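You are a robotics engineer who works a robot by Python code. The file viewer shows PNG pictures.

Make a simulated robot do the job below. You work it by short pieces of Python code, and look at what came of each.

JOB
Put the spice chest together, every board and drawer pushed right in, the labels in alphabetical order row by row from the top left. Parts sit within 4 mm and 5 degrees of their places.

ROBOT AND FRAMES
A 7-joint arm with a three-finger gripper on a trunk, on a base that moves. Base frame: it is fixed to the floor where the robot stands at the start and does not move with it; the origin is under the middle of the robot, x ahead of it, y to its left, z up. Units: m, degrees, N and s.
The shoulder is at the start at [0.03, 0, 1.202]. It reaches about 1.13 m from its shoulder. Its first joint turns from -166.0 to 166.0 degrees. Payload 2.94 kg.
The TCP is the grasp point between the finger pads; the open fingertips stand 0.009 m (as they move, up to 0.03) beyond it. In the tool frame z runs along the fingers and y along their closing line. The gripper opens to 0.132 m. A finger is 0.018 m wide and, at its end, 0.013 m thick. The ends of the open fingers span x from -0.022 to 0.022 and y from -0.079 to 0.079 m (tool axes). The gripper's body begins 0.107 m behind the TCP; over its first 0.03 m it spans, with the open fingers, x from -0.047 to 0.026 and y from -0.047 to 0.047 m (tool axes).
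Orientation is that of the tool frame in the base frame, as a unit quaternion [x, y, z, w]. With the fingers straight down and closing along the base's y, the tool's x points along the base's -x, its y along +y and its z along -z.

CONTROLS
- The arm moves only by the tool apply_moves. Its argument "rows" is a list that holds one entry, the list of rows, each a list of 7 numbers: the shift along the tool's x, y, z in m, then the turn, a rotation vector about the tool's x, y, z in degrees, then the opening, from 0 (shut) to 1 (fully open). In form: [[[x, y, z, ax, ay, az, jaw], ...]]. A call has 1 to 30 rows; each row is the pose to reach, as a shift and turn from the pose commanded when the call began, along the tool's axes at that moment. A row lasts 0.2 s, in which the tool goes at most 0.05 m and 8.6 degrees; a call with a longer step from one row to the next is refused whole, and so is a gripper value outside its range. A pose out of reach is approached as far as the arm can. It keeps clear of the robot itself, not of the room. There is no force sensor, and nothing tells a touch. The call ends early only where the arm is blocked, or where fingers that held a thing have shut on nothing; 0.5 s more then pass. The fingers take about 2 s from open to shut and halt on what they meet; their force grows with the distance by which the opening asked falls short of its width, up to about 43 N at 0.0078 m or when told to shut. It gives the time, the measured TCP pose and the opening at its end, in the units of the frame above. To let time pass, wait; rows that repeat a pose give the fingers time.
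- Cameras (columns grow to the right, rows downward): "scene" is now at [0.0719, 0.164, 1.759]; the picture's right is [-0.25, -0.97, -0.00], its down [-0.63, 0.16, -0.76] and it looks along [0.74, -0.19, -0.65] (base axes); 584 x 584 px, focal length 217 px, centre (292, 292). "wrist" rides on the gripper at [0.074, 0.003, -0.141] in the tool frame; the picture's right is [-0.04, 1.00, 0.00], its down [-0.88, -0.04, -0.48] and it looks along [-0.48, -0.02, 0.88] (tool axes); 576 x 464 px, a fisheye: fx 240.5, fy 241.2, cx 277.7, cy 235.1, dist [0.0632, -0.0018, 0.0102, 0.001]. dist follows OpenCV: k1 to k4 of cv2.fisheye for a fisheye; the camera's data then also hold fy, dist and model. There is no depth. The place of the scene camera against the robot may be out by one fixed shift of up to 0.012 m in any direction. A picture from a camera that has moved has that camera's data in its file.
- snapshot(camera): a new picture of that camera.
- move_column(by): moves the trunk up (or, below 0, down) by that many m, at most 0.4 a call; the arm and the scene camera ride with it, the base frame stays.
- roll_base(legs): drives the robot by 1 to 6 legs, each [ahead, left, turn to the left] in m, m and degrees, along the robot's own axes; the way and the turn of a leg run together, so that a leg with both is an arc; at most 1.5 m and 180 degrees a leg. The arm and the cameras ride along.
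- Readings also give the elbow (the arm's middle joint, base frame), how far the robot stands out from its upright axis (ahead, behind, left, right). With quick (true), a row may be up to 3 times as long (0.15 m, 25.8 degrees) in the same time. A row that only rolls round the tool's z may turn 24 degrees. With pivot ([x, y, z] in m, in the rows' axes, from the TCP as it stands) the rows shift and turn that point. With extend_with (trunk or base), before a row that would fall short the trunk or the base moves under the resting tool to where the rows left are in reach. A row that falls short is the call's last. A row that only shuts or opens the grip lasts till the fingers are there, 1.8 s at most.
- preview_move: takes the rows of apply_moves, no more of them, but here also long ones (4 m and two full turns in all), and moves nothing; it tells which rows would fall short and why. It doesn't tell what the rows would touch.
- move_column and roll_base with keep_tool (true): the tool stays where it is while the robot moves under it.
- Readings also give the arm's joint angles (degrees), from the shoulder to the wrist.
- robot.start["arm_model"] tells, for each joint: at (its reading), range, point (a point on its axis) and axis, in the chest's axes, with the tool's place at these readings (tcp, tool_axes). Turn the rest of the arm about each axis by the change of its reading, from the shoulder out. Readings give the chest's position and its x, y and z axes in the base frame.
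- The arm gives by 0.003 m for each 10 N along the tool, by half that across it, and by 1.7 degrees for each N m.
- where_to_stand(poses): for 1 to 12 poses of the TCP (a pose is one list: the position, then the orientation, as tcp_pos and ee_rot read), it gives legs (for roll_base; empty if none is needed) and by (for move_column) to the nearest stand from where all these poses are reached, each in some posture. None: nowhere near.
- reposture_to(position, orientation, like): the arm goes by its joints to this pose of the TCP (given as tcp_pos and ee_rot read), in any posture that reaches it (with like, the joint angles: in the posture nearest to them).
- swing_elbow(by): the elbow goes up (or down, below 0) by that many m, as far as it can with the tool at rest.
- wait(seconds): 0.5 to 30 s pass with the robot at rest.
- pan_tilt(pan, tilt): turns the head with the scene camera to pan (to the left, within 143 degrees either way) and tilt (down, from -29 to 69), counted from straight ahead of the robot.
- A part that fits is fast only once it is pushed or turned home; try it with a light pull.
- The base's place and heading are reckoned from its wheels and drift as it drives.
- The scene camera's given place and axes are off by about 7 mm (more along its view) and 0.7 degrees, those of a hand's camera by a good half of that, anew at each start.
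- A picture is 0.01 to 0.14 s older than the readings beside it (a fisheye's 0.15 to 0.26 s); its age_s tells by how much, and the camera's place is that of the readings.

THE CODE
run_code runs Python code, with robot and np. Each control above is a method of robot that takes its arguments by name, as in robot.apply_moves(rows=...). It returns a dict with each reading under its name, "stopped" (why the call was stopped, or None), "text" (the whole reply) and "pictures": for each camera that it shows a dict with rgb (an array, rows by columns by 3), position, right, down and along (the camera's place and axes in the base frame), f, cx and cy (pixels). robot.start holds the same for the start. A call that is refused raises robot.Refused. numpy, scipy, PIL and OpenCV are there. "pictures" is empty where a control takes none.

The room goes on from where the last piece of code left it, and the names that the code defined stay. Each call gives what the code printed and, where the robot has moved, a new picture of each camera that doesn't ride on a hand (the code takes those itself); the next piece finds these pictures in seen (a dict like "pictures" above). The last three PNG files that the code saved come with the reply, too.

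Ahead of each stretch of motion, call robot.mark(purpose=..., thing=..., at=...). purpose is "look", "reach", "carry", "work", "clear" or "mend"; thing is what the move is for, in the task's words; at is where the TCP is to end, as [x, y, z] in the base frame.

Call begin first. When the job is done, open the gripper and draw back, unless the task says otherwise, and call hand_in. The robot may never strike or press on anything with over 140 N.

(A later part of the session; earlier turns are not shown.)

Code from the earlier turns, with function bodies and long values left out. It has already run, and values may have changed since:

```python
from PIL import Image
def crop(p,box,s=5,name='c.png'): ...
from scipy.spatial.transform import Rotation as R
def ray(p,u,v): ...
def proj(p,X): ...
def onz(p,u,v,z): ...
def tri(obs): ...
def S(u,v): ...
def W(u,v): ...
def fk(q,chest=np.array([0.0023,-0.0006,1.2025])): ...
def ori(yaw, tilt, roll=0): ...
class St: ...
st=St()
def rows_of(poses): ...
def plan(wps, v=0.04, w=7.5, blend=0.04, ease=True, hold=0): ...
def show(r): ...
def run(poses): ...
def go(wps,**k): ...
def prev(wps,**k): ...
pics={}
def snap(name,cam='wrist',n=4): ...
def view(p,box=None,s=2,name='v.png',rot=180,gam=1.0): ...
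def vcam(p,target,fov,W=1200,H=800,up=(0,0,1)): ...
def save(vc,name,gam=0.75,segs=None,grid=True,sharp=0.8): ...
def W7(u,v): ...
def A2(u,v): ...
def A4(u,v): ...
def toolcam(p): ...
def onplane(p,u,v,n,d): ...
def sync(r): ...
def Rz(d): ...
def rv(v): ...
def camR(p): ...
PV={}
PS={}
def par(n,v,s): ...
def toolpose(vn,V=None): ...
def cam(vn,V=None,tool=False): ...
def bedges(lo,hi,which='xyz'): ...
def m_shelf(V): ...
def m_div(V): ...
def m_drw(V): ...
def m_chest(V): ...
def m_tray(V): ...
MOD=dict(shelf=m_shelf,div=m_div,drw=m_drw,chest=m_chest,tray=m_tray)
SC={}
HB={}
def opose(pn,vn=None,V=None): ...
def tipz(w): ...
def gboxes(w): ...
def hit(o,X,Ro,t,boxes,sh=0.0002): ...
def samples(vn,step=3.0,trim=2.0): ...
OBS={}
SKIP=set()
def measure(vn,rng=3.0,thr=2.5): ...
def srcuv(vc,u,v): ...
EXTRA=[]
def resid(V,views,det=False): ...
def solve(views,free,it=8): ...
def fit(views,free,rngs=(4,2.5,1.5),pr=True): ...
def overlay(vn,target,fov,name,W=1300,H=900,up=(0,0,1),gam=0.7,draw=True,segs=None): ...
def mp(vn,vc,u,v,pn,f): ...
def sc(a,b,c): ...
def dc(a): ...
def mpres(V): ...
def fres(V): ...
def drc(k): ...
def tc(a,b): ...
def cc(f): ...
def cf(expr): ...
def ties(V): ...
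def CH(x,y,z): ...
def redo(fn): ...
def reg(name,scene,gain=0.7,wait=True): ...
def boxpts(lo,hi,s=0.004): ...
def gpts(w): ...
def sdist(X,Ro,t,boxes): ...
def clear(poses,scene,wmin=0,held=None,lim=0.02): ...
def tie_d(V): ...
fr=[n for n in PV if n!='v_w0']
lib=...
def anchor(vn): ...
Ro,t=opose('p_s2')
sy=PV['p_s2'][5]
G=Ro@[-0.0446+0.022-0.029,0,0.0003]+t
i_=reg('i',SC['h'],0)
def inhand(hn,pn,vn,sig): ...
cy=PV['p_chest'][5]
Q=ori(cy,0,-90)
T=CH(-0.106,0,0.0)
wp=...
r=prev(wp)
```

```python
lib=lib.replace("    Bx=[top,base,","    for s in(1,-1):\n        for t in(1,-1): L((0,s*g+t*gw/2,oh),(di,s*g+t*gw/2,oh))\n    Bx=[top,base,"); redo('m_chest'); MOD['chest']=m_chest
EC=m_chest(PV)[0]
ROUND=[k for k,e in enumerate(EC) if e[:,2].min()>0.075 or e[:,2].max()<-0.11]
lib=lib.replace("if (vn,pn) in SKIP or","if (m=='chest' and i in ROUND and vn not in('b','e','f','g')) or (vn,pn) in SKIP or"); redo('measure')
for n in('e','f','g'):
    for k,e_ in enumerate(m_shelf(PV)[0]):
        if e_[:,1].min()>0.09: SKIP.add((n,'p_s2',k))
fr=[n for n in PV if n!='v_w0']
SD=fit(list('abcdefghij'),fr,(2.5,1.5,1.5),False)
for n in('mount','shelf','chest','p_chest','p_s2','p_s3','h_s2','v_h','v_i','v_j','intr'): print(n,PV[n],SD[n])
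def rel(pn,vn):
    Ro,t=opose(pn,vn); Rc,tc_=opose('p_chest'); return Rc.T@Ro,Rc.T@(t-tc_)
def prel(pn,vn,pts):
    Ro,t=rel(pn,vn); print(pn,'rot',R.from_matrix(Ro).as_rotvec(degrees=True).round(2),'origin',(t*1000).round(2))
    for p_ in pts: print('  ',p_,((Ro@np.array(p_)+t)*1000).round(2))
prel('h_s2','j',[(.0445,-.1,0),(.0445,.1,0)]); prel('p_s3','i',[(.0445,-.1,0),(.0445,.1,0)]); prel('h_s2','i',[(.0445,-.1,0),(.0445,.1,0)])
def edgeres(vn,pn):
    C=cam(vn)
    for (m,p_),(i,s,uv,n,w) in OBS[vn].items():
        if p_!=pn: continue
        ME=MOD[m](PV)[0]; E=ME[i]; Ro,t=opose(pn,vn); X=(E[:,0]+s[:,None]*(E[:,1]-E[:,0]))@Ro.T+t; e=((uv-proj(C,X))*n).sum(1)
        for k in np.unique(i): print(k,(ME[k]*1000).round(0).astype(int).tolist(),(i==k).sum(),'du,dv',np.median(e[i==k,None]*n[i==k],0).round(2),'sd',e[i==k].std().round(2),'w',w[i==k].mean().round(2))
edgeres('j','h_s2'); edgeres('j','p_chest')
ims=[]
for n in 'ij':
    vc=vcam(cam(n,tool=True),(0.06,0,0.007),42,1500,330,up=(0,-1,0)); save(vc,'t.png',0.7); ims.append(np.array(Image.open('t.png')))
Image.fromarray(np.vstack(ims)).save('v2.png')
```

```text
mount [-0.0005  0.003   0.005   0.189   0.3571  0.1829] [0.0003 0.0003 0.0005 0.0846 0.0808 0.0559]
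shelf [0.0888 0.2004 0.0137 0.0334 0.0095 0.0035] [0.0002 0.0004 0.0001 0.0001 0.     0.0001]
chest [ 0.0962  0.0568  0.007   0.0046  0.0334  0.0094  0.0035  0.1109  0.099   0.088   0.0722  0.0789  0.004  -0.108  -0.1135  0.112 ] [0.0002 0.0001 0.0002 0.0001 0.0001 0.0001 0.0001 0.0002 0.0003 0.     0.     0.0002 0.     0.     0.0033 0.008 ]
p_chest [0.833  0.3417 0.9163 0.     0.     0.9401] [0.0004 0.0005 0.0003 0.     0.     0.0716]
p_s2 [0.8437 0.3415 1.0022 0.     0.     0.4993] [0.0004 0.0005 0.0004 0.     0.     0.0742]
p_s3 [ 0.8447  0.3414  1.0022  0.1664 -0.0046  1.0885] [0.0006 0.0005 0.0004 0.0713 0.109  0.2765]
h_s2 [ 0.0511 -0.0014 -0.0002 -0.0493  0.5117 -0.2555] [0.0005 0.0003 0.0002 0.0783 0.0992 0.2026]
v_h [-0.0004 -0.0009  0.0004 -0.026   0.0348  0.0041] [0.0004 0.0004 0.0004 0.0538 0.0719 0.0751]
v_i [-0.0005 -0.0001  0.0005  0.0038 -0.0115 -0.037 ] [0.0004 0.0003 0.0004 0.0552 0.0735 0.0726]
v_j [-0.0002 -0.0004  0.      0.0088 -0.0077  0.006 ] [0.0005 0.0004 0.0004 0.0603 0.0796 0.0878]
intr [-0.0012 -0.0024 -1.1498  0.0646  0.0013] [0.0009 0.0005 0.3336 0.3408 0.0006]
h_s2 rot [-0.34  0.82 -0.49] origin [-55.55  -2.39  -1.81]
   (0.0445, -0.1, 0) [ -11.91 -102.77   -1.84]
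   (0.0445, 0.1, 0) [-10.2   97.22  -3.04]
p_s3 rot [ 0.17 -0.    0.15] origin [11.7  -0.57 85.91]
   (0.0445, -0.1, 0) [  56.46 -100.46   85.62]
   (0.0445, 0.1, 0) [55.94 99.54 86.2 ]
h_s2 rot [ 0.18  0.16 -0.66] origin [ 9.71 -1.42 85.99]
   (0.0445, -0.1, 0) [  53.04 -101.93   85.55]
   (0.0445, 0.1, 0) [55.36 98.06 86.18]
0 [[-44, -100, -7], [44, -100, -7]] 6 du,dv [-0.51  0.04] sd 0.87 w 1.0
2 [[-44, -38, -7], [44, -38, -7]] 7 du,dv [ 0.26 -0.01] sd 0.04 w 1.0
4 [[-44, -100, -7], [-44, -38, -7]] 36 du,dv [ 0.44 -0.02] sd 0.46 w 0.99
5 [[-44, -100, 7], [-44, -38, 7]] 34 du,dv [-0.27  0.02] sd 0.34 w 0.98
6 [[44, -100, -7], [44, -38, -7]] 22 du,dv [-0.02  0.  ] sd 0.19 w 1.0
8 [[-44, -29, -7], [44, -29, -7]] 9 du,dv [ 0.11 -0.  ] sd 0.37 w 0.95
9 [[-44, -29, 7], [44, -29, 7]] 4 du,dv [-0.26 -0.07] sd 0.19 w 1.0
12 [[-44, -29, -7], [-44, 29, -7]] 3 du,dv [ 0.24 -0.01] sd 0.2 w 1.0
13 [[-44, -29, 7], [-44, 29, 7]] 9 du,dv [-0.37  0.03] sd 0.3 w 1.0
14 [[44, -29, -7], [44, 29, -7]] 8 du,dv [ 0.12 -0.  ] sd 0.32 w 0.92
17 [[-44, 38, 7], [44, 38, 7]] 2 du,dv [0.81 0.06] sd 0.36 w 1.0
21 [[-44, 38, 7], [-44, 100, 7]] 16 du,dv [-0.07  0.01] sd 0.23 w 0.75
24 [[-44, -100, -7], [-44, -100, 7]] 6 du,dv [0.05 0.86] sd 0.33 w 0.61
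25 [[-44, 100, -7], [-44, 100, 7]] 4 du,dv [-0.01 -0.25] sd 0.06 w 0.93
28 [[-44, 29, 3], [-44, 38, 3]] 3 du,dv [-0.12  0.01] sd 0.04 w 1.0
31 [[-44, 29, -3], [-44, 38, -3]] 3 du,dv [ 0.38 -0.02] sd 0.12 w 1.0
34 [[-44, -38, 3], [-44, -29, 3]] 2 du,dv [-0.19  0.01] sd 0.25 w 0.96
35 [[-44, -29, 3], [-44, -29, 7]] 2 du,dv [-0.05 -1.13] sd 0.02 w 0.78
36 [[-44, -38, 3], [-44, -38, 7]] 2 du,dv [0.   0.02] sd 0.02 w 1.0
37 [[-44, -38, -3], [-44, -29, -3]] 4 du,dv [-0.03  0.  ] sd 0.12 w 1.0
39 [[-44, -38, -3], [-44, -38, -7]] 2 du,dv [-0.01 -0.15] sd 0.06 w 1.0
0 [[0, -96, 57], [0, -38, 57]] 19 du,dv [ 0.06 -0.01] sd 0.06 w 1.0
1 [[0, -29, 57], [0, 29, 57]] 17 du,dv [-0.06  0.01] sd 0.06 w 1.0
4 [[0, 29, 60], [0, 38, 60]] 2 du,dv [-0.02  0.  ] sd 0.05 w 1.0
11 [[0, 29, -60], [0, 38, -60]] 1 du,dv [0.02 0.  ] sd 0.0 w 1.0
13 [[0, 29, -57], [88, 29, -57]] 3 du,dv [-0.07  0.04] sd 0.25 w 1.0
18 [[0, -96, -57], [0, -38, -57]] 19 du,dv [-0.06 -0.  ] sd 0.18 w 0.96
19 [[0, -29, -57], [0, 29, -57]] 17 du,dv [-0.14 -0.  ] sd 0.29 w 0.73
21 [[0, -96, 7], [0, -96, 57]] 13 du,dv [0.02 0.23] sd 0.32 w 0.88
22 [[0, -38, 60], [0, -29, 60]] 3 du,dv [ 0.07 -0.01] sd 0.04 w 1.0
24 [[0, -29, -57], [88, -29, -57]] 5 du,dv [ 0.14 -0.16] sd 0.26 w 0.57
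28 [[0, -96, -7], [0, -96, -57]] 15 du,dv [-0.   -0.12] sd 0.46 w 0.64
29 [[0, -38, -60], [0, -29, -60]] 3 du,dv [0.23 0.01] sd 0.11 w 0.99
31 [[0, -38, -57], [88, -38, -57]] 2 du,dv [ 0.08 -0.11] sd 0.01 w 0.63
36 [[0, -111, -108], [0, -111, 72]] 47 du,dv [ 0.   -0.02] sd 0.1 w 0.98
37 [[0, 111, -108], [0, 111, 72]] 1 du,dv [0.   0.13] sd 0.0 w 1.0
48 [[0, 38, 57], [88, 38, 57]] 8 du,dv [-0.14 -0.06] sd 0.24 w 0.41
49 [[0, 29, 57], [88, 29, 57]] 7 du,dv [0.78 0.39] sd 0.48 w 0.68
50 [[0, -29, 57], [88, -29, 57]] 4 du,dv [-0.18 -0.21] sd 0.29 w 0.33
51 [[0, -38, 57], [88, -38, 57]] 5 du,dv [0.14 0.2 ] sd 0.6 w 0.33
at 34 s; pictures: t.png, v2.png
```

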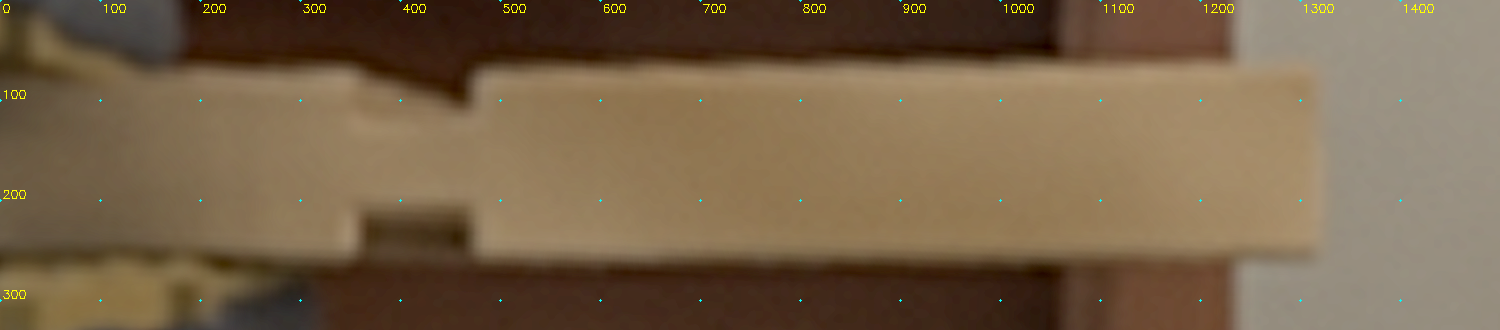

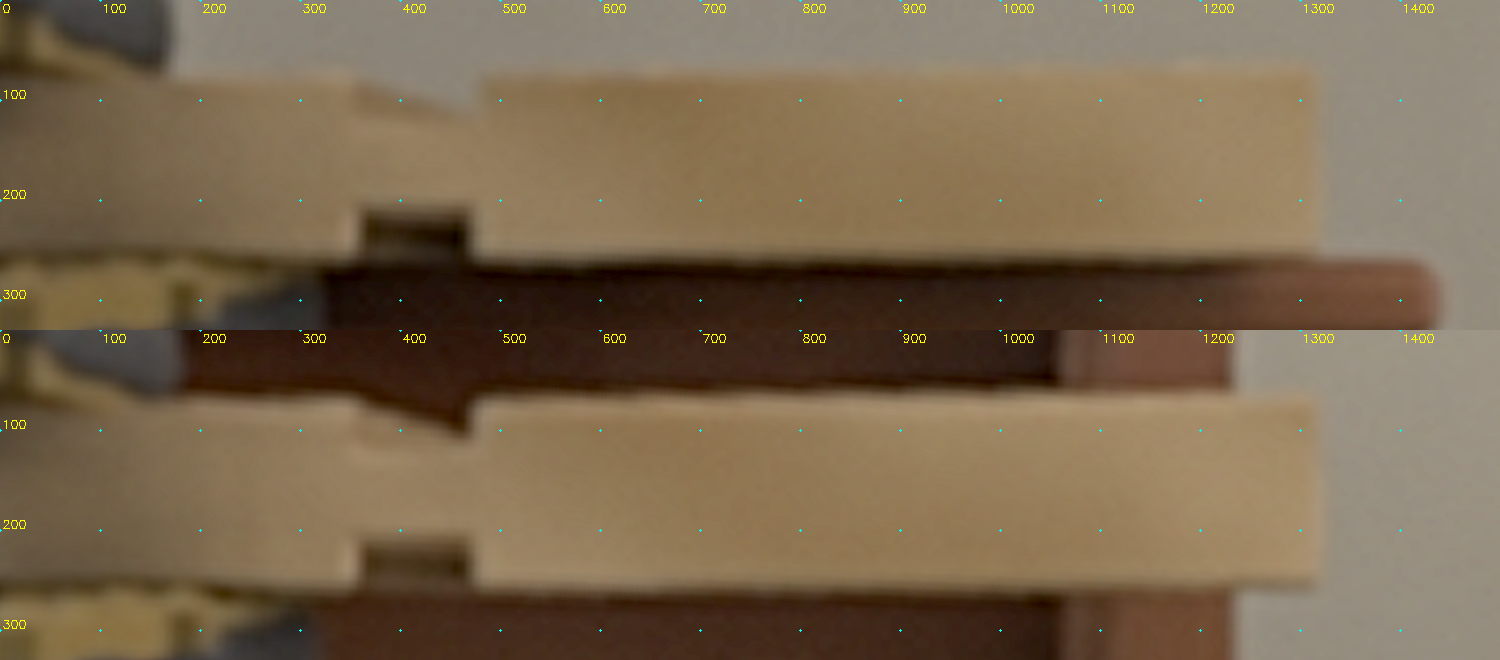

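```python
lib=lib.replace("g=np.linalg.norm(pr[:,4:]-pr[:,:-4],axis=2); d=ds[2:-2]","gs=np.linalg.norm(pr[:,4:]-pr[:,:-4],axis=2); pl=np.maximum(pr,0)**GAM; g=np.linalg.norm(pl[:,4:]-pl[:,:-4],axis=2); d=ds[2:-2]")
lib=lib.replace("k=(g*np.exp(","k=(gs*np.exp(").replace("for _ in range(3):\n            k=np.clip","for _ in range(5):\n            k=np.clip").replace("(g[ar,k]>thr)","(gs[ar,k]>thr)").replace("np.clip(g1[ok]/12,0.3,1)","np.clip(gs[ar,k][ok]/12,0.3,1)")
redo('measure')
SC['i']=[('chest','p_chest'),('shelf','h_s2'),('tray','p_tray')]
def tie_i(V):
    Ro,t=opose('h_s2','i',V); R2,t2=opose('p_s2',None,V)
    return np.r_[(t-t2)/np.array([.0006,.0002,.0003]),R.from_matrix(Ro@R2.T).as_rotvec(degrees=True)/np.array([.2,.2,.1])]
EXTRA.append(tie_i); del PV['p_s3']
for k,e_ in enumerate(m_shelf(PV)[0]):
    if e_[:,0].max()>0 and e_[:,2].max()<0:
        for n in 'hij': SKIP.add((n,'h_s2',k)); SKIP.add((n,'p_s2',k))
fr=[n for n in PV if n!='v_w0']
for GAM in (2.2,):
    SD=fit(list('abcdefghij'),fr,(2,1.5,1.5),False)
    print(GAM,np.mean(resid(PV,list('abcdefghij'))**2))
    for n in('mount','shelf','div','drw','chest','p_chest','p_s2','h_s2','v_h','v_i','v_j','intr'): print(n,PV[n],SD[n])
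prel('h_s2','j',[(.0445,-.1,0),(.0445,.1,0)]); prel('h_s2','i',[(.0445,-.1,0),(.0445,.1,0)])
edgeres('j','h_s2'); edgeres('j','p_chest'); edgeres('i','h_s2'); edgeres('i','p_chest')
```

```text
2.2 0.11202730513884747
mount [-0.0005  0.0028  0.0052  0.2081  0.4679  0.1374] [0.0003 0.0003 0.0005 0.0843 0.0803 0.0554]
shelf [0.0883 0.2    0.0133 0.0335 0.0097 0.0035] [0.0002 0.0004 0.0001 0.0001 0.     0.0001]
div [0.088  0.0075 0.048 ] [0.0003 0.0001 0.    ]
drw [0.0881 0.056  0.0477 0.0046 0.0087 0.0499 0.0062 0.0213] [0.0002 0.0001 0.0002 0.     0.0001 0.0002 0.0001 0.0001]
chest [ 0.0963  0.057   0.0078  0.0045  0.0334  0.0097  0.0035  0.1109  0.0995  0.088   0.0722  0.0787  0.004  -0.108  -0.1135  0.112 ] [0.0002 0.0001 0.0002 0.0001 0.0001 0.0001 0.0001 0.0002 0.0003 0.     0.     0.0002 0.     0.     0.0033 0.008 ]
p_chest [0.8328 0.3416 0.9165 0.     0.     1.0532] [0.0004 0.0005 0.0004 0.     0.     0.071 ]
p_s2 [0.8435 0.3412 1.0026 0.     0.     0.5925] [0.0004 0.0005 0.0004 0.     0.     0.0705]
h_s2 [ 0.0519 -0.0011  0.     -0.1318  0.3526  0.078 ] [0.0004 0.0003 0.0002 0.0657 0.1803 0.1052]
v_h [-0.0003 -0.0007  0.0004 -0.0146  0.0231 -0.0012] [0.0004 0.0004 0.0004 0.0534 0.0711 0.0748]
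v_i [-0.0005  0.0002  0.0006 -0.0266 -0.0139 -0.0315] [0.0004 0.0003 0.0004 0.0548 0.0718 0.0706]
v_j [ 0.0003 -0.0003  0.0001  0.0604 -0.0203  0.0489] [0.0004 0.0004 0.0004 0.0602 0.0809 0.0887]
intr [-0.0018 -0.0017 -1.3412 -0.4654  0.0007] [0.0009 0.0005 0.3273 0.3353 0.0006]
h_s2 rot [-0.37  0.64 -0.23] origin [-54.15  -1.79  -1.73]
   (0.0445, -0.1, 0) [ -10.05 -101.97   -1.58]
   (0.0445, 0.1, 0) [-9.25 98.02 -2.89]
h_s2 rot [ 0.06 -0.   -0.44] origin [10.66 -0.83 86.02]
   (0.0445, -0.1, 0) [  54.39 -101.17   85.91]
   (0.0445, 0.1, 0) [55.92 98.82 86.13]
4 [[-44, -100, -7], [-44, -38, -7]] 35 du,dv [ 0.2  -0.01] sd 0.3 w 1.0
5 [[-44, -100, 7], [-44, -38, 7]] 35 du,dv [-0.21  0.01] sd 0.34 w 0.98
9 [[-44, -29, 7], [44, -29, 7]] 4 du,dv [0.07 0.02] sd 0.09 w 1.0
12 [[-44, -29, -7], [-44, 29, -7]] 2 du,dv [ 0.11 -0.  ] sd 0.03 w 1.0
13 [[-44, -29, 7], [-44, 29, 7]] 9 du,dv [-0.27  0.02] sd 0.29 w 1.0
17 [[-44, 38, 7], [44, 38, 7]] 2 du,dv [0.43 0.03] sd 0.33 w 1.0
21 [[-44, 38, 7], [-44, 100, 7]] 15 du,dv [-0.09  0.01] sd 0.43 w 0.76
24 [[-44, -100, -7], [-44, -100, 7]] 8 du,dv [-0.01 -0.12] sd 0.2 w 0.64
25 [[-44, 100, -7], [-44, 100, 7]] 3 du,dv [-0.  -0.1] sd 0.03 w 0.92
28 [[-44, 29, 3], [-44, 38, 3]] 3 du,dv [-0.24  0.02] sd 0.07 w 1.0
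31 [[-44, 29, -3], [-44, 38, -3]] 3 du,dv [ 0.05 -0.  ] sd 0.01 w 1.0
34 [[-44, -38, 3], [-44, -29, 3]] 3 du,dv [-0.76  0.05] sd 0.37 w 0.99
35 [[-44, -29, 3], [-44, -29, 7]] 2 du,dv [-0.04 -0.74] sd 0.25 w 0.74
36 [[-44, -38, 3], [-44, -38, 7]] 2 du,dv [0.01 0.21] sd 0.14 w 1.0
37 [[-44, -38, -3], [-44, -29, -3]] 5 du,dv [-0.1   0.01] sd 0.07 w 1.0
38 [[-44, -29, -3], [-44, -29, -7]] 2 du,dv [-0.04 -0.91] sd 0.04 w 1.0
39 [[-44, -38, -3], [-44, -38, -7]] 2 du,dv [-0.   -0.07] sd 0.07 w 1.0
0 [[0, -96, 57], [0, -38, 57]] 19 du,dv [ 0.04 -0.  ] sd 0.06 w 1.0
1 [[0, -29, 57], [0, 29, 57]] 17 du,dv [-0.13  0.02] sd 0.07 w 1.0
4 [[0, 29, 61], [0, 38, 61]] 2 du,dv [ 0.04 -0.01] sd 0.0 w 1.0
11 [[0, 29, -61], [0, 38, -61]] 1 du,dv [0.1  0.01] sd 0.0 w 1.0
13 [[0, 29, -57], [88, 29, -57]] 3 du,dv [ 0.2 -0.1] sd 0.33 w 1.0
18 [[0, -96, -57], [0, -38, -57]] 19 du,dv [ 0.03 -0.  ] sd 0.22 w 0.96
19 [[0, -29, -57], [0, 29, -57]] 17 du,dv [-0.09 -0.  ] sd 0.24 w 0.72
21 [[0, -96, 8], [0, -96, 57]] 14 du,dv [0.02 0.15] sd 0.28 w 0.85
22 [[0, -38, 61], [0, -29, 61]] 3 du,dv [ 0.16 -0.02] sd 0.11 w 1.0
24 [[0, -29, -57], [88, -29, -57]] 5 du,dv [ 0.05 -0.06] sd 0.24 w 0.57
28 [[0, -96, -8], [0, -96, -57]] 14 du,dv [-0.    0.03] sd 0.3 w 0.66
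29 [[0, -38, -61], [0, -29, -61]] 3 du,dv [0.38 0.01] sd 0.16 w 0.97
31 [[0, -38, -57], [88, -38, -57]] 2 du,dv [ 0.13 -0.19] sd 0.07 w 0.62
36 [[0, -111, -108], [0, -111, 72]] 46 du,dv [ 0.   -0.01] sd 0.11 w 1.0
37 [[0, 111, -108], [0, 111, 72]] 1 du,dv [0.   0.02] sd 0.0 w 1.0
48 [[0, 38, 57], [88, 38, 57]] 8 du,dv [0.19 0.09] sd 0.19 w 0.39
49 [[0, 29, 57], [88, 29, 57]] 6 du,dv [0.68 0.34] sd 0.49 w 0.65
50 [[0, -29, 57], [88, -29, 57]] 4 du,dv [0.08 0.1 ] sd 0.36 w 0.34
51 [[0, -38, 57], [88, -38, 57]] 3 du,dv [0.15 0.22] sd 0.47 w 0.33
4 [[-44, -100, -7], [-44, -38, -7]] 35 du,dv [ 0.02 -0.  ] sd 0.09 w 1.0
5 [[-44, -100, 7], [-44, -38, 7]] 35 du,dv [ 0.1  -0.01] sd 0.47 w 0.79
9 [[-44, -29, 7], [44, -29, 7]] 4 du,dv [-0.11 -0.03] sd 0.14 w 0.91
12 [[-44, -29, -7], [-44, 29, -7]] 2 du,dv [ 0.05 -0.  ] sd 0.02 w 1.0
13 [[-44, -29, 7], [-44, 29, 7]] 9 du,dv [ 0.46 -0.04] sd 0.57 w 0.89
17 [[-44, 38, 7], [44, 38, 7]] 3 du,dv [-0.01 -0.  ] sd 0.18 w 1.0
21 [[-44, 38, 7], [-44, 100, 7]] 17 du,dv [ 0.05 -0.  ] sd 0.38 w 0.84
24 [[-44, -100, -7], [-44, -100, 7]] 8 du,dv [0.  0.1] sd 0.24 w 0.59
25 [[-44, 100, -7], [-44, 100, 7]] 3 du,dv [-0.   -0.09] sd 0.09 w 0.57
28 [[-44, 29, 3], [-44, 38, 3]] 3 du,dv [-0.18  0.01] sd 0.1 w 1.0
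31 [[-44, 29, -3], [-44, 38, -3]] 3 du,dv [ 0.05 -0.  ] sd 0.05 w 1.0
34 [[-44, -38, 3], [-44, -29, 3]] 4 du,dv [ 0.03 -0.  ] sd 0.33 w 0.81
35 [[-44, -29, 3], [-44, -29, 7]] 2 du,dv [-0.02 -0.46] sd 0.06 w 0.55
36 [[-44, -38, 3], [-44, -38, 7]] 2 du,dv [-0.02 -0.39] sd 0.33 w 0.71
37 [[-44, -38, -3], [-44, -29, -3]] 5 du,dv [-0.06  0.  ] sd 0.06 w 1.0
38 [[-44, -29, -3], [-44, -29, -7]] 2 du,dv [-0.04 -0.86] sd 0.06 w 1.0
39 [[-44, -38, -3], [-44, -38, -7]] 2 du,dv [-0.   -0.04] sd 0.07 w 1.0
0 [[0, -96, 57], [0, -38, 57]] 27 du,dv [ 0.05 -0.  ] sd 0.32 w 0.61
1 [[0, -29, 57], [0, 29, 57]] 6 du,dv [ 0.08 -0.  ] sd 0.39 w 0.45
6 [[0, 38, -57], [88, 38, -57]] 16 du,dv [ 0.07 -0.07] sd 0.26 w 0.68
10 [[0, 96, -8], [0, 96, -57]] 1 du,dv [0.02 0.2 ] sd 0.0 w 1.0
11 [[0, 29, -61], [0, 38, -61]] 3 du,dv [0.01 0.  ] sd 0.11 w 0.87
13 [[0, 29, -57], [88, 29, -57]] 15 du,dv [ 0.08 -0.09] sd 0.18 w 0.61
18 [[0, -96, -57], [0, -38, -57]] 23 du,dv [-0.05 -0.01] sd 0.18 w 0.84
19 [[0, -29, -57], [0, 29, -57]] 20 du,dv [-0.2  -0.04] sd 0.11 w 0.62
20 [[0, 38, -57], [0, 96, -57]] 16 du,dv [-0.1  -0.03] sd 0.18 w 0.75
21 [[0, -96, 8], [0, -96, 57]] 21 du,dv [-0. -0.] sd 0.23 w 0.85
22 [[0, -38, 61], [0, -29, 61]] 4 du,dv [ 0.15 -0.  ] sd 0.32 w 0.33
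23 [[0, -96, 8], [88, -96, 8]] 11 du,dv [-0.03 -0.1 ] sd 0.27 w 0.96
24 [[0, -29, -57], [88, -29, -57]] 16 du,dv [ 0.08 -0.2 ] sd 0.3 w 0.71
25 [[0, -96, 8], [0, -101, 8]] 2 du,dv [-0.26 -0.  ] sd 0.02 w 0.91
28 [[0, -96, -8], [0, -96, -57]] 18 du,dv [-0.02  0.18] sd 0.24 w 0.69
29 [[0, -38, -61], [0, -29, -61]] 3 du,dv [0.05 0.01] sd 0.04 w 1.0
30 [[0, -96, -8], [88, -96, -8]] 12 du,dv [-0.02 -0.08] sd 0.22 w 0.86
31 [[0, -38, -57], [88, -38, -57]] 14 du,dv [ 0.05 -0.15] sd 0.17 w 0.61
32 [[0, -96, -8], [0, -101, -8]] 2 du,dv [-0.7  -0.02] sd 0.03 w 1.0
35 [[0, -101, -8], [0, -101, 8]] 6 du,dv [ 0.   -0.01] sd 0.15 w 0.97
36 [[0, -111, -108], [0, -111, 72]] 67 du,dv [-0.    0.05] sd 0.22 w 0.91
37 [[0, 111, -108], [0, 111, 72]] 12 du,dv [0.04 0.28] sd 0.15 w 0.87
50 [[0, -29, 57], [88, -29, 57]] 1 du,dv [-0.2   0.11] sd 0.0 w 0.31
at 34 s; pictures: none, as the robot has not moved
```

```python
GAM=1.9
def tool_for(hn,tdes,rdes=(0,0,0)):
    Rh,th=opose(hn); Rc,tc_=opose('p_chest'); Rt=Rc@rv(rdes)@Rh.T
    return tc_+Rc@np.array(tdes,float)-Rt@th,R.from_matrix(Rt)
anchor('j')
T,Q=tool_for('h_s2',(-0.0442-0.0025,0,0))
robot.mark(purpose='carry',thing='shelf board',at=T.tolist())
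T1,_=tool_for('h_s2',(-0.0442-0.006,0,0))
run([(T1,Q,0),(T,Q,0)])
k_=reg('k',SC['j'],0); fit(['k'],['v_k'],(3,2,1.5))
prel('h_s2','k',[(.0442,-.1,0),(.0442,.1,0)])
overlay('k',CH(0,-0.01,0),85,'v1.png',1600,1000,gam=0.55);
```

```text
t 35.3 tcp [0.7346 0.3398 0.9179] err mm [ 0.4 -1.2  1.7] rot err [ 0.15 -0.05  0.11] w 0.0139 q [-38.1, -28.9, 96.0, 82.2, -138.8, 66.5, 70.7] chest z 1.0059 stopped None
t 35.8 tcp [0.7348 0.3399 0.918 ] err mm [ 0.6 -1.1  1.8] rot err [ 0.15 -0.05  0.11] w 0.0139 q [-38.1, -28.8, 96.0, 82.1, -138.8, 66.5, 70.7] chest z 1.0059 stopped None
cam-tcp [-0.3  0.7 -0.4] [ 0.06 -0.12  0.07]
v_k [ 0.0001 -0.0004 -0.0001  0.0524 -0.0023  0.0187] +- [0.0003 0.0002 0.0002 0.0405 0.0734 0.0863]
{('k', 'p_chest'): (201, 0.09), ('k', 'h_s2'): (188, 0.24), ('k', 'p_tray'): (41, 0.07)}
h_s2 rot [ 0.15 -0.09  0.11] origin [-46.61  -0.36   0.47]
   (0.0442, -0.1, 0) [  -2.22 -100.27    0.29]
   (0.0442, 0.1, 0) [-2.59 99.73  0.8 ]
at 36 s; pictures: scene, v1.png
```

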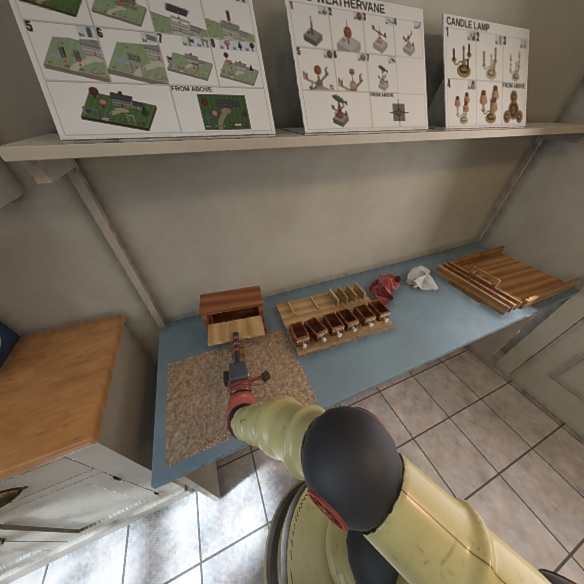

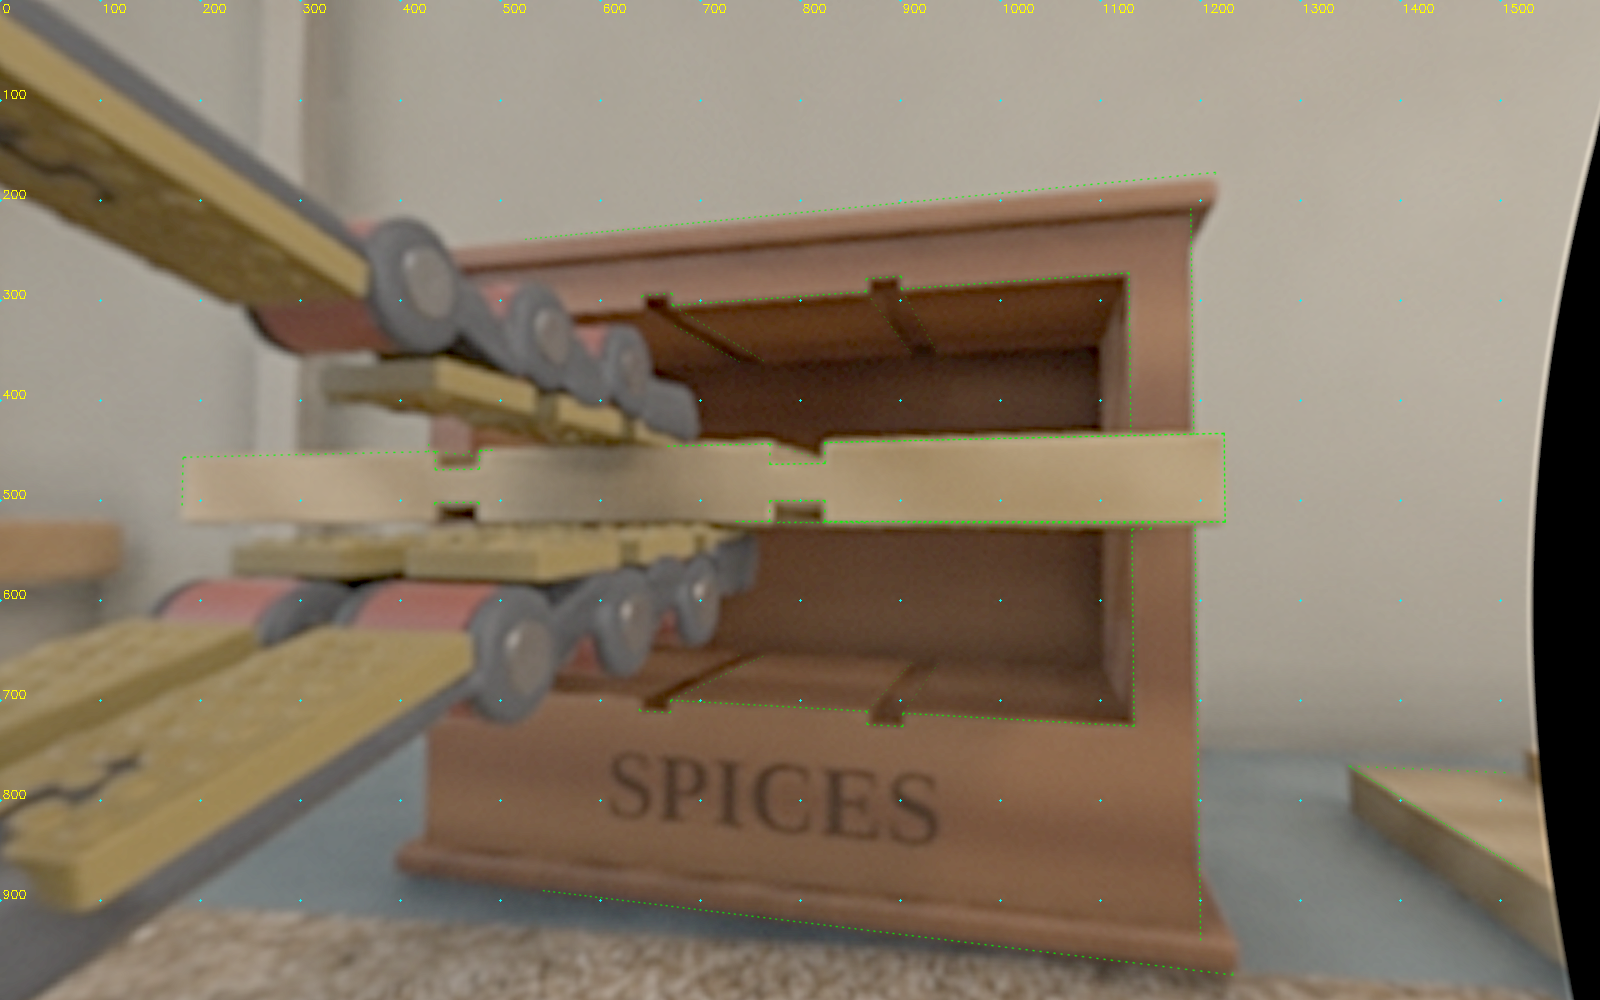

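```python
anchor('k')
T1,Q=tool_for('h_s2',(-0.0442-0.001,0,0.0001)); T2,_=tool_for('h_s2',(-0.0442+0.002,0,0.0001)); T,_=tool_for('h_s2',(-0.0442+0.005,0,0.0001))
robot.mark(purpose='work',thing='shelf board',at=tool_for('h_s2',(0.044,0,0))[0].tolist())
run([(T1,Q,0),(T2,Q,0),(T,Q,0)])
l_=reg('l',SC['j'],0); par('h_s3',PV['h_s2'],np.array([.002,.001,.001,1,1,1])); HB['h_s3']=HB['h_s2']; SC['l']=[('chest','p_chest'),('shelf','h_s3'),('tray','p_tray')]
fit(['l'],['v_l','h_s3'],(3,2,1.5))
prel('h_s2','l',[(.0442,-.1,0),(.0442,.1,0)])
overlay('l',CH(0,-0.01,0),85,'v1.png',1600,1000,gam=0.55);
```

```text
t 36.7 tcp [0.7424 0.342  0.9172] err mm [0.7 0.9 0.9] rot err [ 0.15 -0.05  0.11] w 0.0139 q [-37.5, -27.8, 95.9, 80.9, -139.3, 66.1, 70.7] chest z 1.0059 stopped None
t 37.2 tcp [0.7424 0.3417 0.9172] err mm [0.7 0.6 0.9] rot err [ 0.15 -0.05  0.11] w 0.0139 q [-37.4, -27.8, 95.9, 80.9, -139.3, 66.1, 70.7] chest z 1.0059 stopped None
cam-tcp [-0.6  0.8 -1.3] [ 0.08 -0.1   0.09]
v_l [ 0.0002 -0.0008  0.0006  0.0488  0.0023 -0.0042] +- [0.0002 0.0002 0.0002 0.0401 0.0713 0.0844]
h_s3 [ 0.0508 -0.0017 -0.     -0.0846  0.3565 -0.3613] +- [0.0005 0.0003 0.0001 0.0541 0.074  0.2883]
{('l', 'p_chest'): (216, 0.11), ('l', 'h_s3'): (188, 0.17), ('l', 'p_tray'): (40, 0.06)}
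h_s2 rot [ 0.16 -0.08  0.09] origin [-39.07   0.     0.31]
   (0.0442, -0.1, 0) [  5.3  -99.93   0.09]
   (0.0442, 0.1, 0) [  4.97 100.07   0.65]
at 37 s; pictures: scene, v1.png
```

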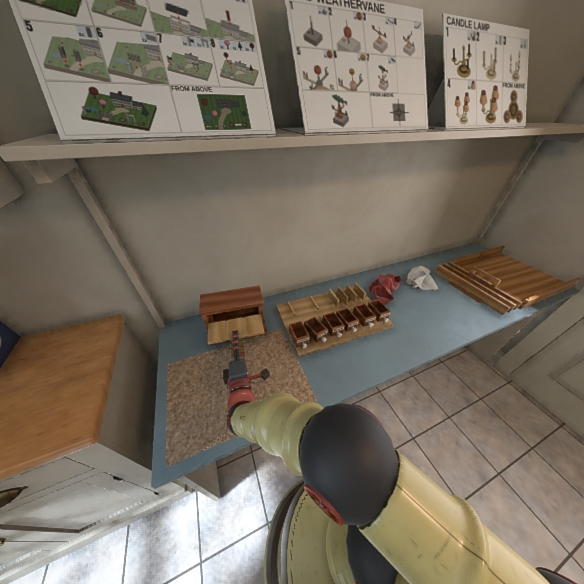

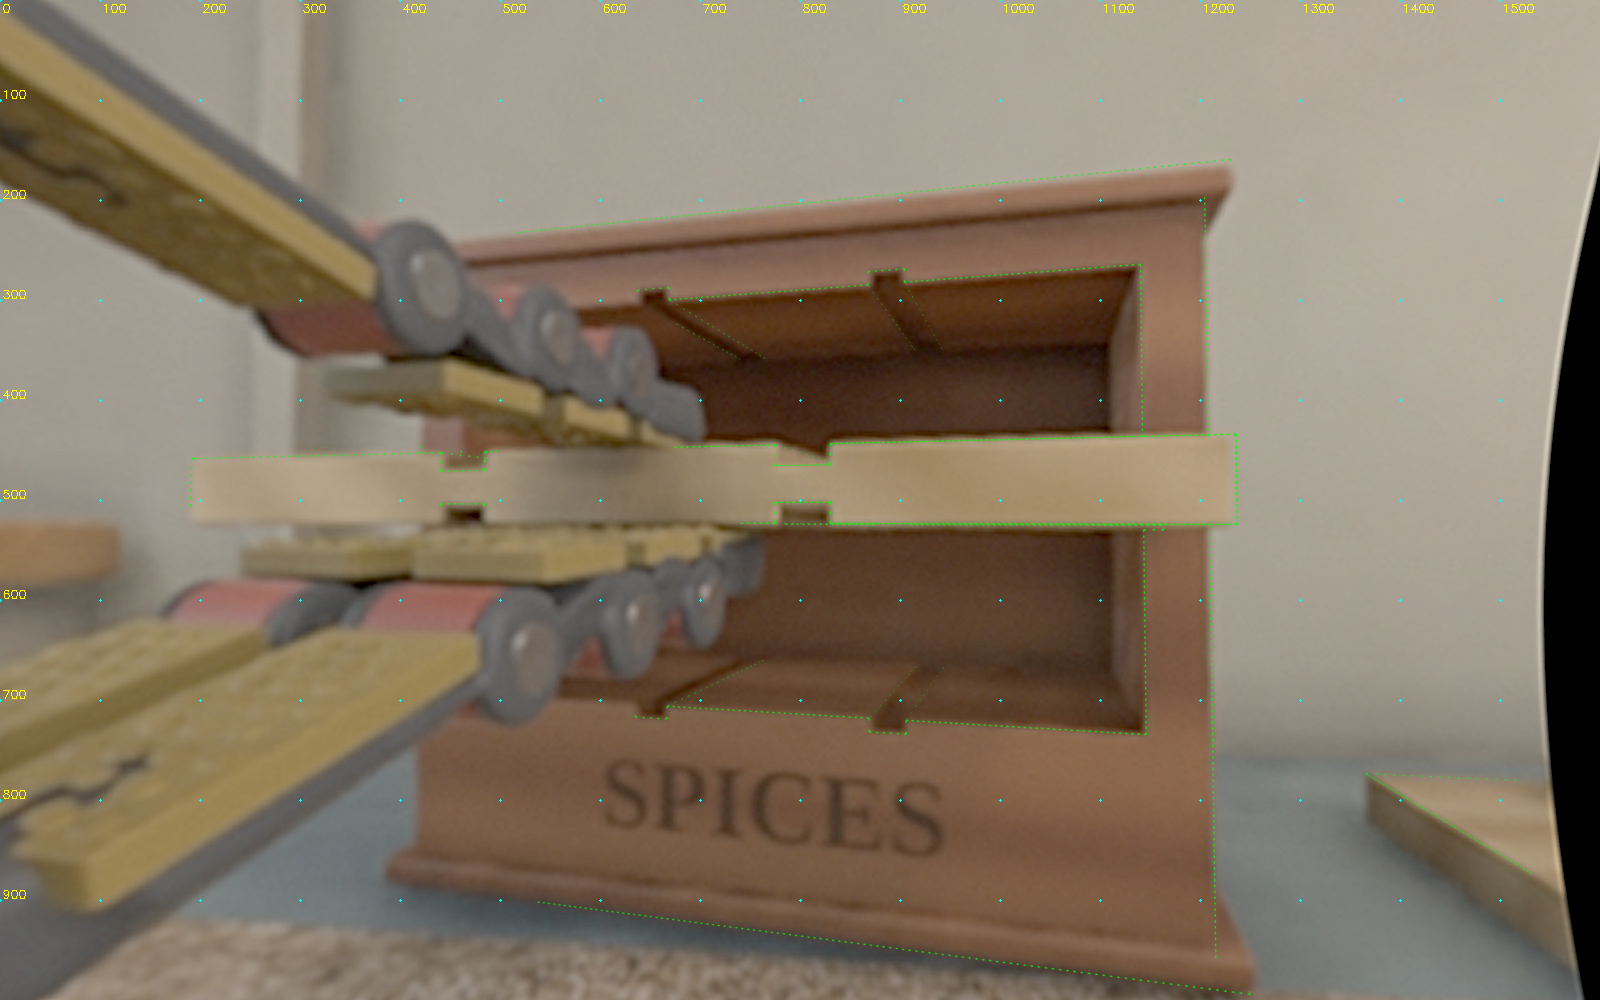

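```python
anchor('l')
T,Q=tool_for('h_s2',(0.0442-0.006,0.0002,-0.0001))
go([(T,Q,0,0.011)])
m_=reg('m',SC['l'],0); fit(['m'],['v_m','h_s3'],(4,2,1.5))
prel('h_s2','m',[(-.0442,-.1,0),(-.0442,.1,0)]); prel('h_s3','m',[(-.0442,-.1,0),(-.0442,.1,0)])
overlay('m',CH(0,-0.01,0),95,'v1.png',1600,1100,gam=0.55);
```

```text
t 39.5 tcp [0.8195 0.3416 0.9184] err mm [ 0.4 -1.1  2.3] rot err [ 0.04 -0.05 -0.  ] w 0.0139 q [-31.4, -17.4, 93.5, 69.0, -144.5, 61.0, 70.8] chest z 1.0053 stopped None
t 40.0 tcp [0.8197 0.3421 0.918 ] err mm [ 0.6 -0.6  1.9] rot err [ 0.04 -0.05 -0.  ] w 0.0139 q [-31.4, -17.2, 93.5, 68.9, -144.4, 61.1, 70.8] chest z 1.0053 stopped None
cam-tcp [-0.4  0.1 -0.1] [-0.1   0.02 -0.04]
v_m [-0.0004  0.0003 -0.0003  0.0342  0.0073 -0.0568] +- [0.0001 0.0001 0.0001 0.0285 0.0587 0.0715]
h_s3 [ 0.0516 -0.0012 -0.0001 -0.0393  0.3892 -0.2182] +- [0.0003 0.0002 0.0001 0.046  0.0709 0.2263]
{('m', 'p_chest'): (343, 0.12), ('m', 'h_s3'): (191, 0.18), ('m', 'p_tray'): (33, 0.04)}
h_s2 rot [-0.01 -0.   -0.08] origin [37.78  0.18  0.24]
   (-0.0442, -0.1, 0) [ -6.56 -99.76   0.26]
   (-0.0442, 0.1, 0) [ -6.28 100.24   0.21]
h_s3 rot [ 0.08  0.04 -0.38] origin [37.48  0.06  0.17]
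   (-0.0442, -0.1, 0) [ -7.38 -99.64   0.06]
   (-0.0442, 0.1, 0) [ -6.07 100.35   0.34]
at 40 s; pictures: scene, v1.png
```

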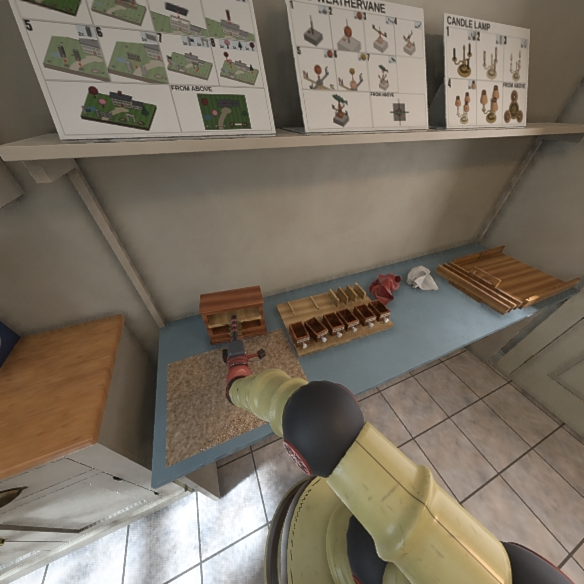

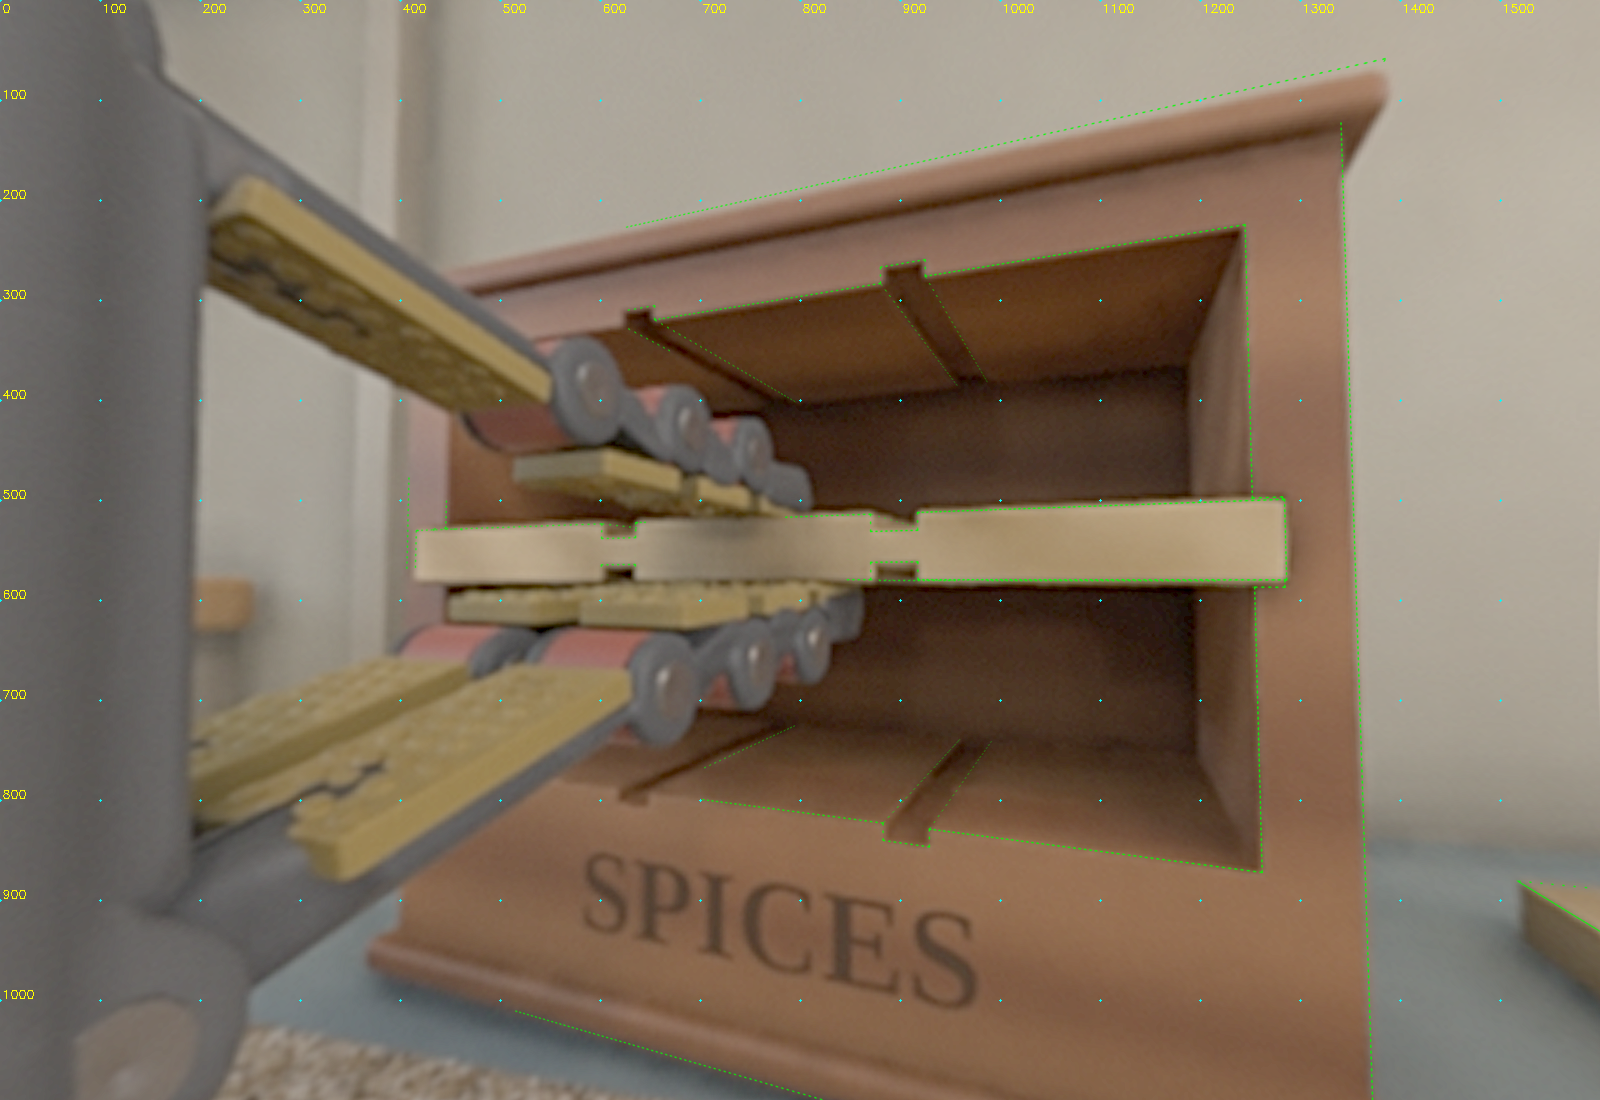

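```python
def fwd(d): return opose('p_chest')[0]@np.array([d,0,0])
P=st.p.copy()
run([(P+fwd(0.004),st.R,0),(P+fwd(0.008),st.R,0),(P+fwd(0.0105),st.R,0)])
n_=reg('n',SC['l'],0); fit(['n'],['v_n','h_s3'],(4,2,1.5))
prel('h_s2','n',[(-.0442,-.1,0),(-.0442,.1,0)]); prel('h_s3','n',[(-.0442,-.1,0),(-.0442,.1,0)])
overlay('n',CH(0,-0.01,0),95,'v1.png',1600,1100,gam=0.55,draw=False);
```

```text
t 41.0 tcp [0.8273 0.3429 0.9169] err mm [-2.3 -0.   0.8] rot err [-0.19  0.18  0.11] w 0.0139 q [-30.8, -14.0, 90.1, 69.8, -145.3, 61.2, 71.5] chest z 1.0049 stopped None
t 41.5 tcp [0.8273 0.3429 0.9169] err mm [-2.3 -0.   0.8] rot err [-0.19  0.18  0.11] w 0.0139 q [-30.8, -12.7, 88.1, 71.3, -145.6, 61.9, 72.0] chest z 1.0049 stopped None
cam-tcp [-3.4  1.1  1.8] [-0.16  0.12 -0.05]
v_n [-0.0009 -0.001  -0.0013  0.0686 -0.1487 -0.0257] +- [0.0001 0.     0.0001 0.0272 0.0583 0.0654]
h_s3 [ 0.0518 -0.0012 -0.0001  0.0597  0.4765 -0.2946] +- [0.0003 0.0002 0.0001 0.0475 0.1352 0.2385]
{('n', 'p_chest'): (363, 0.13), ('n', 'h_s3'): (160, 0.2), ('n', 'p_tray'): (31, 0.16)}
h_s2 rot [-0.1  -0.   -0.01] origin [44.83 -0.09  0.06]
   (-0.0442, -0.1, 0) [   0.61 -100.08    0.23]
   (-0.0442, 0.1, 0) [ 0.65 99.92 -0.13]
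h_s3 rot [ 0.09  0.12 -0.38] origin [44.75 -0.17 -0.02]
   (-0.0442, -0.1, 0) [ -0.12 -99.87  -0.08]
   (-0.0442, 0.1, 0) [  1.21 100.12   0.24]
at 41 s; pictures: scene, v1.png
```

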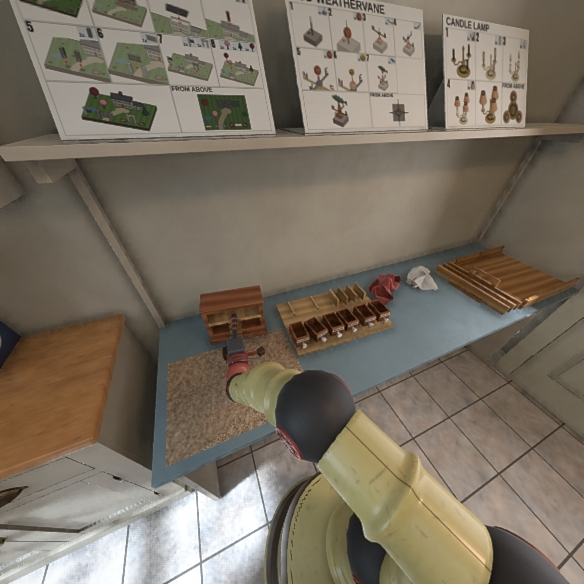

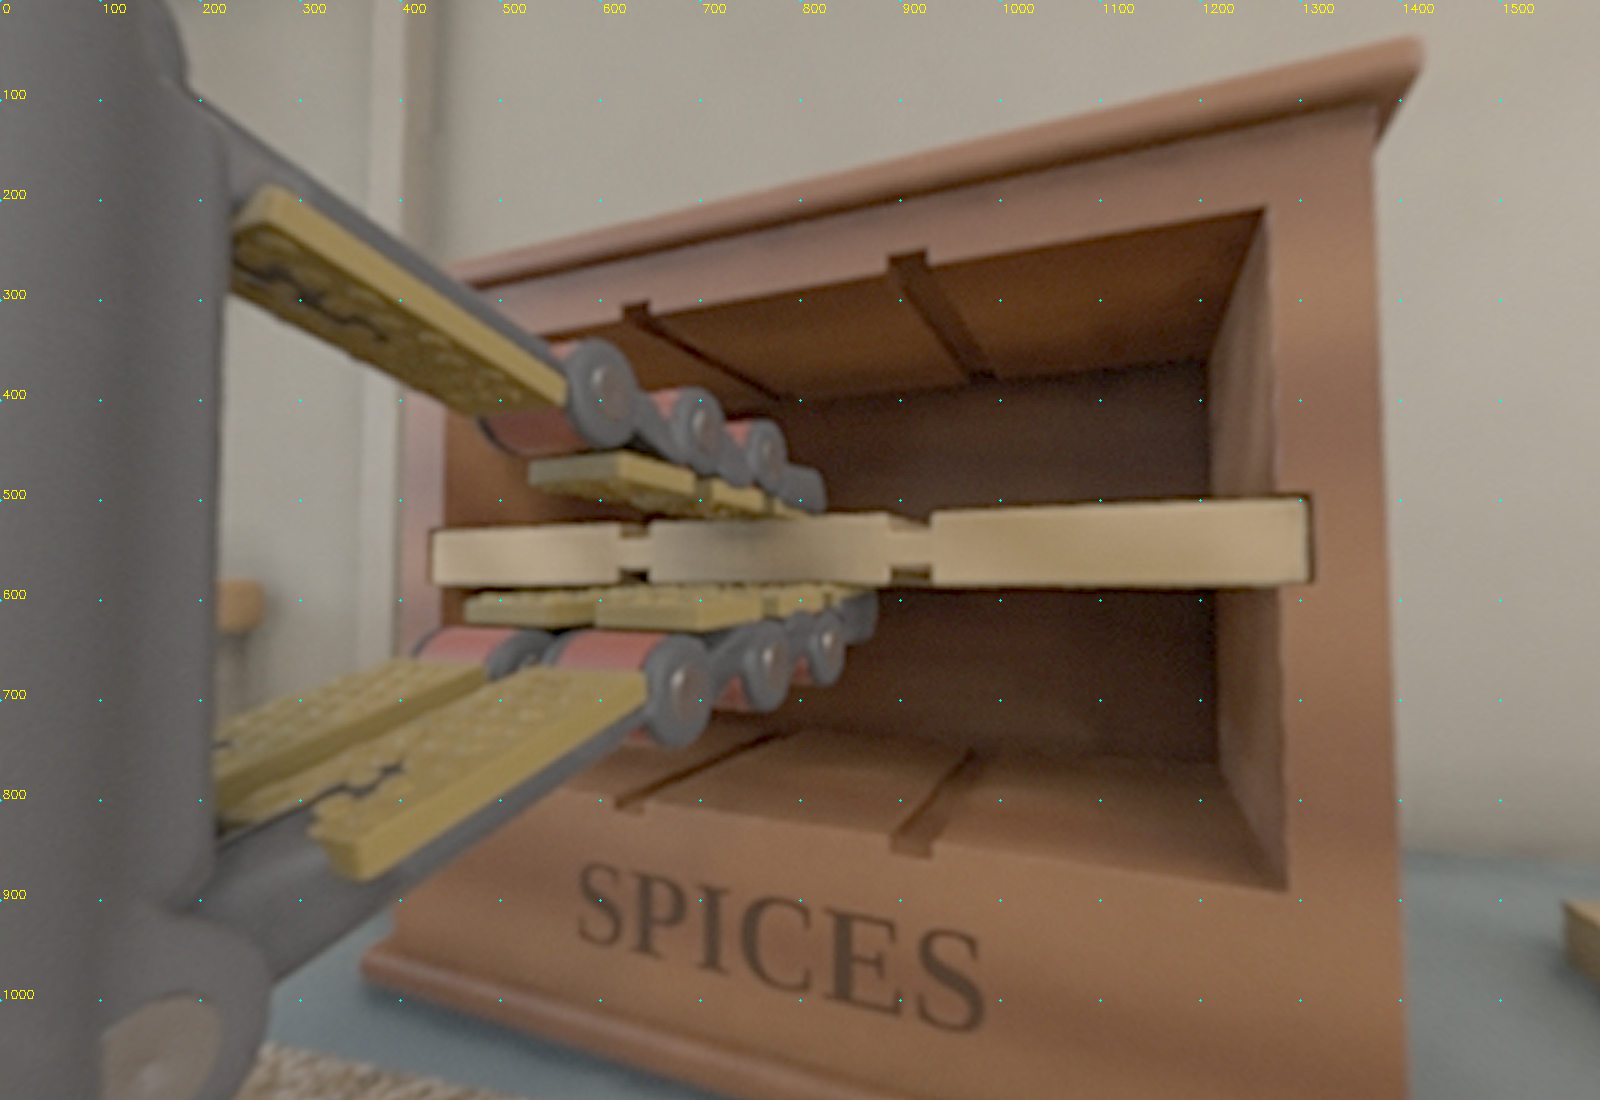

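```python
P=st.p.copy()
run([(P+fwd(-0.003),st.R,0),(P+fwd(-0.006),st.R,0)])
o_=reg('o',SC['l'],0); fit(['o'],['v_o','h_s3'],(4,2,1.5))
prel('h_s2','o',[(-.0442,-.1,0),(-.0442,.1,0)]); print('tool-cmd',(toolpose('o')[1]-st.p)*1000,(toolpose('n')[1]-pics['n']['cmd'][0])*1000,(toolpose('m')[1]-pics['m']['cmd'][0])*1000)
```

```text
t 42.7 tcp [0.8252 0.3435 0.9182] err mm [1.6 0.7 2.1] rot err [-0.25  0.12  0.06] w 0.0139 q [-31.1, -10.9, 84.5, 74.9, -145.8, 63.6, 73.1] chest z 1.0056 stopped None
t 43.2 tcp [0.825  0.3434 0.9182] err mm [1.4 0.6 2.1] rot err [-0.14  0.12 -0.06] w 0.0139 q [-31.1, -10.9, 84.6, 74.9, -145.8, 63.7, 73.2] chest z 1.0056 stopped None
cam-tcp [-0.4 -0.3 -0.4] [-0.12 -0.04 -0.08]
v_o [-0.0009 -0.0005  0.0001  0.0987  0.0345  0.031 ] +- [0.0001 0.     0.0001 0.0283 0.0586 0.0671]
h_s3 [ 0.0517 -0.0011 -0.0001  0.035   0.4047 -0.1664] +- [0.0003 0.0002 0.0001 0.0455 0.0696 0.2296]
{('o', 'p_chest'): (357, 0.12), ('o', 'h_s3'): (190, 0.16), ('o', 'p_tray'): (32, 0.06)}
h_s2 rot [-0.03  0.06 -0.04] origin [42.08 -0.31  0.51]
   (-0.0442, -0.1, 0) [  -2.19 -100.28    0.61]
   (-0.0442, 0.1, 0) [-2.05 99.72  0.51]
tool-cmd [-0.6107 -0.4886  0.6671] [-3.8629 -0.3519  0.1515] [-0.4186  0.0443  0.3356]
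at 43 s; pictures: scene
```

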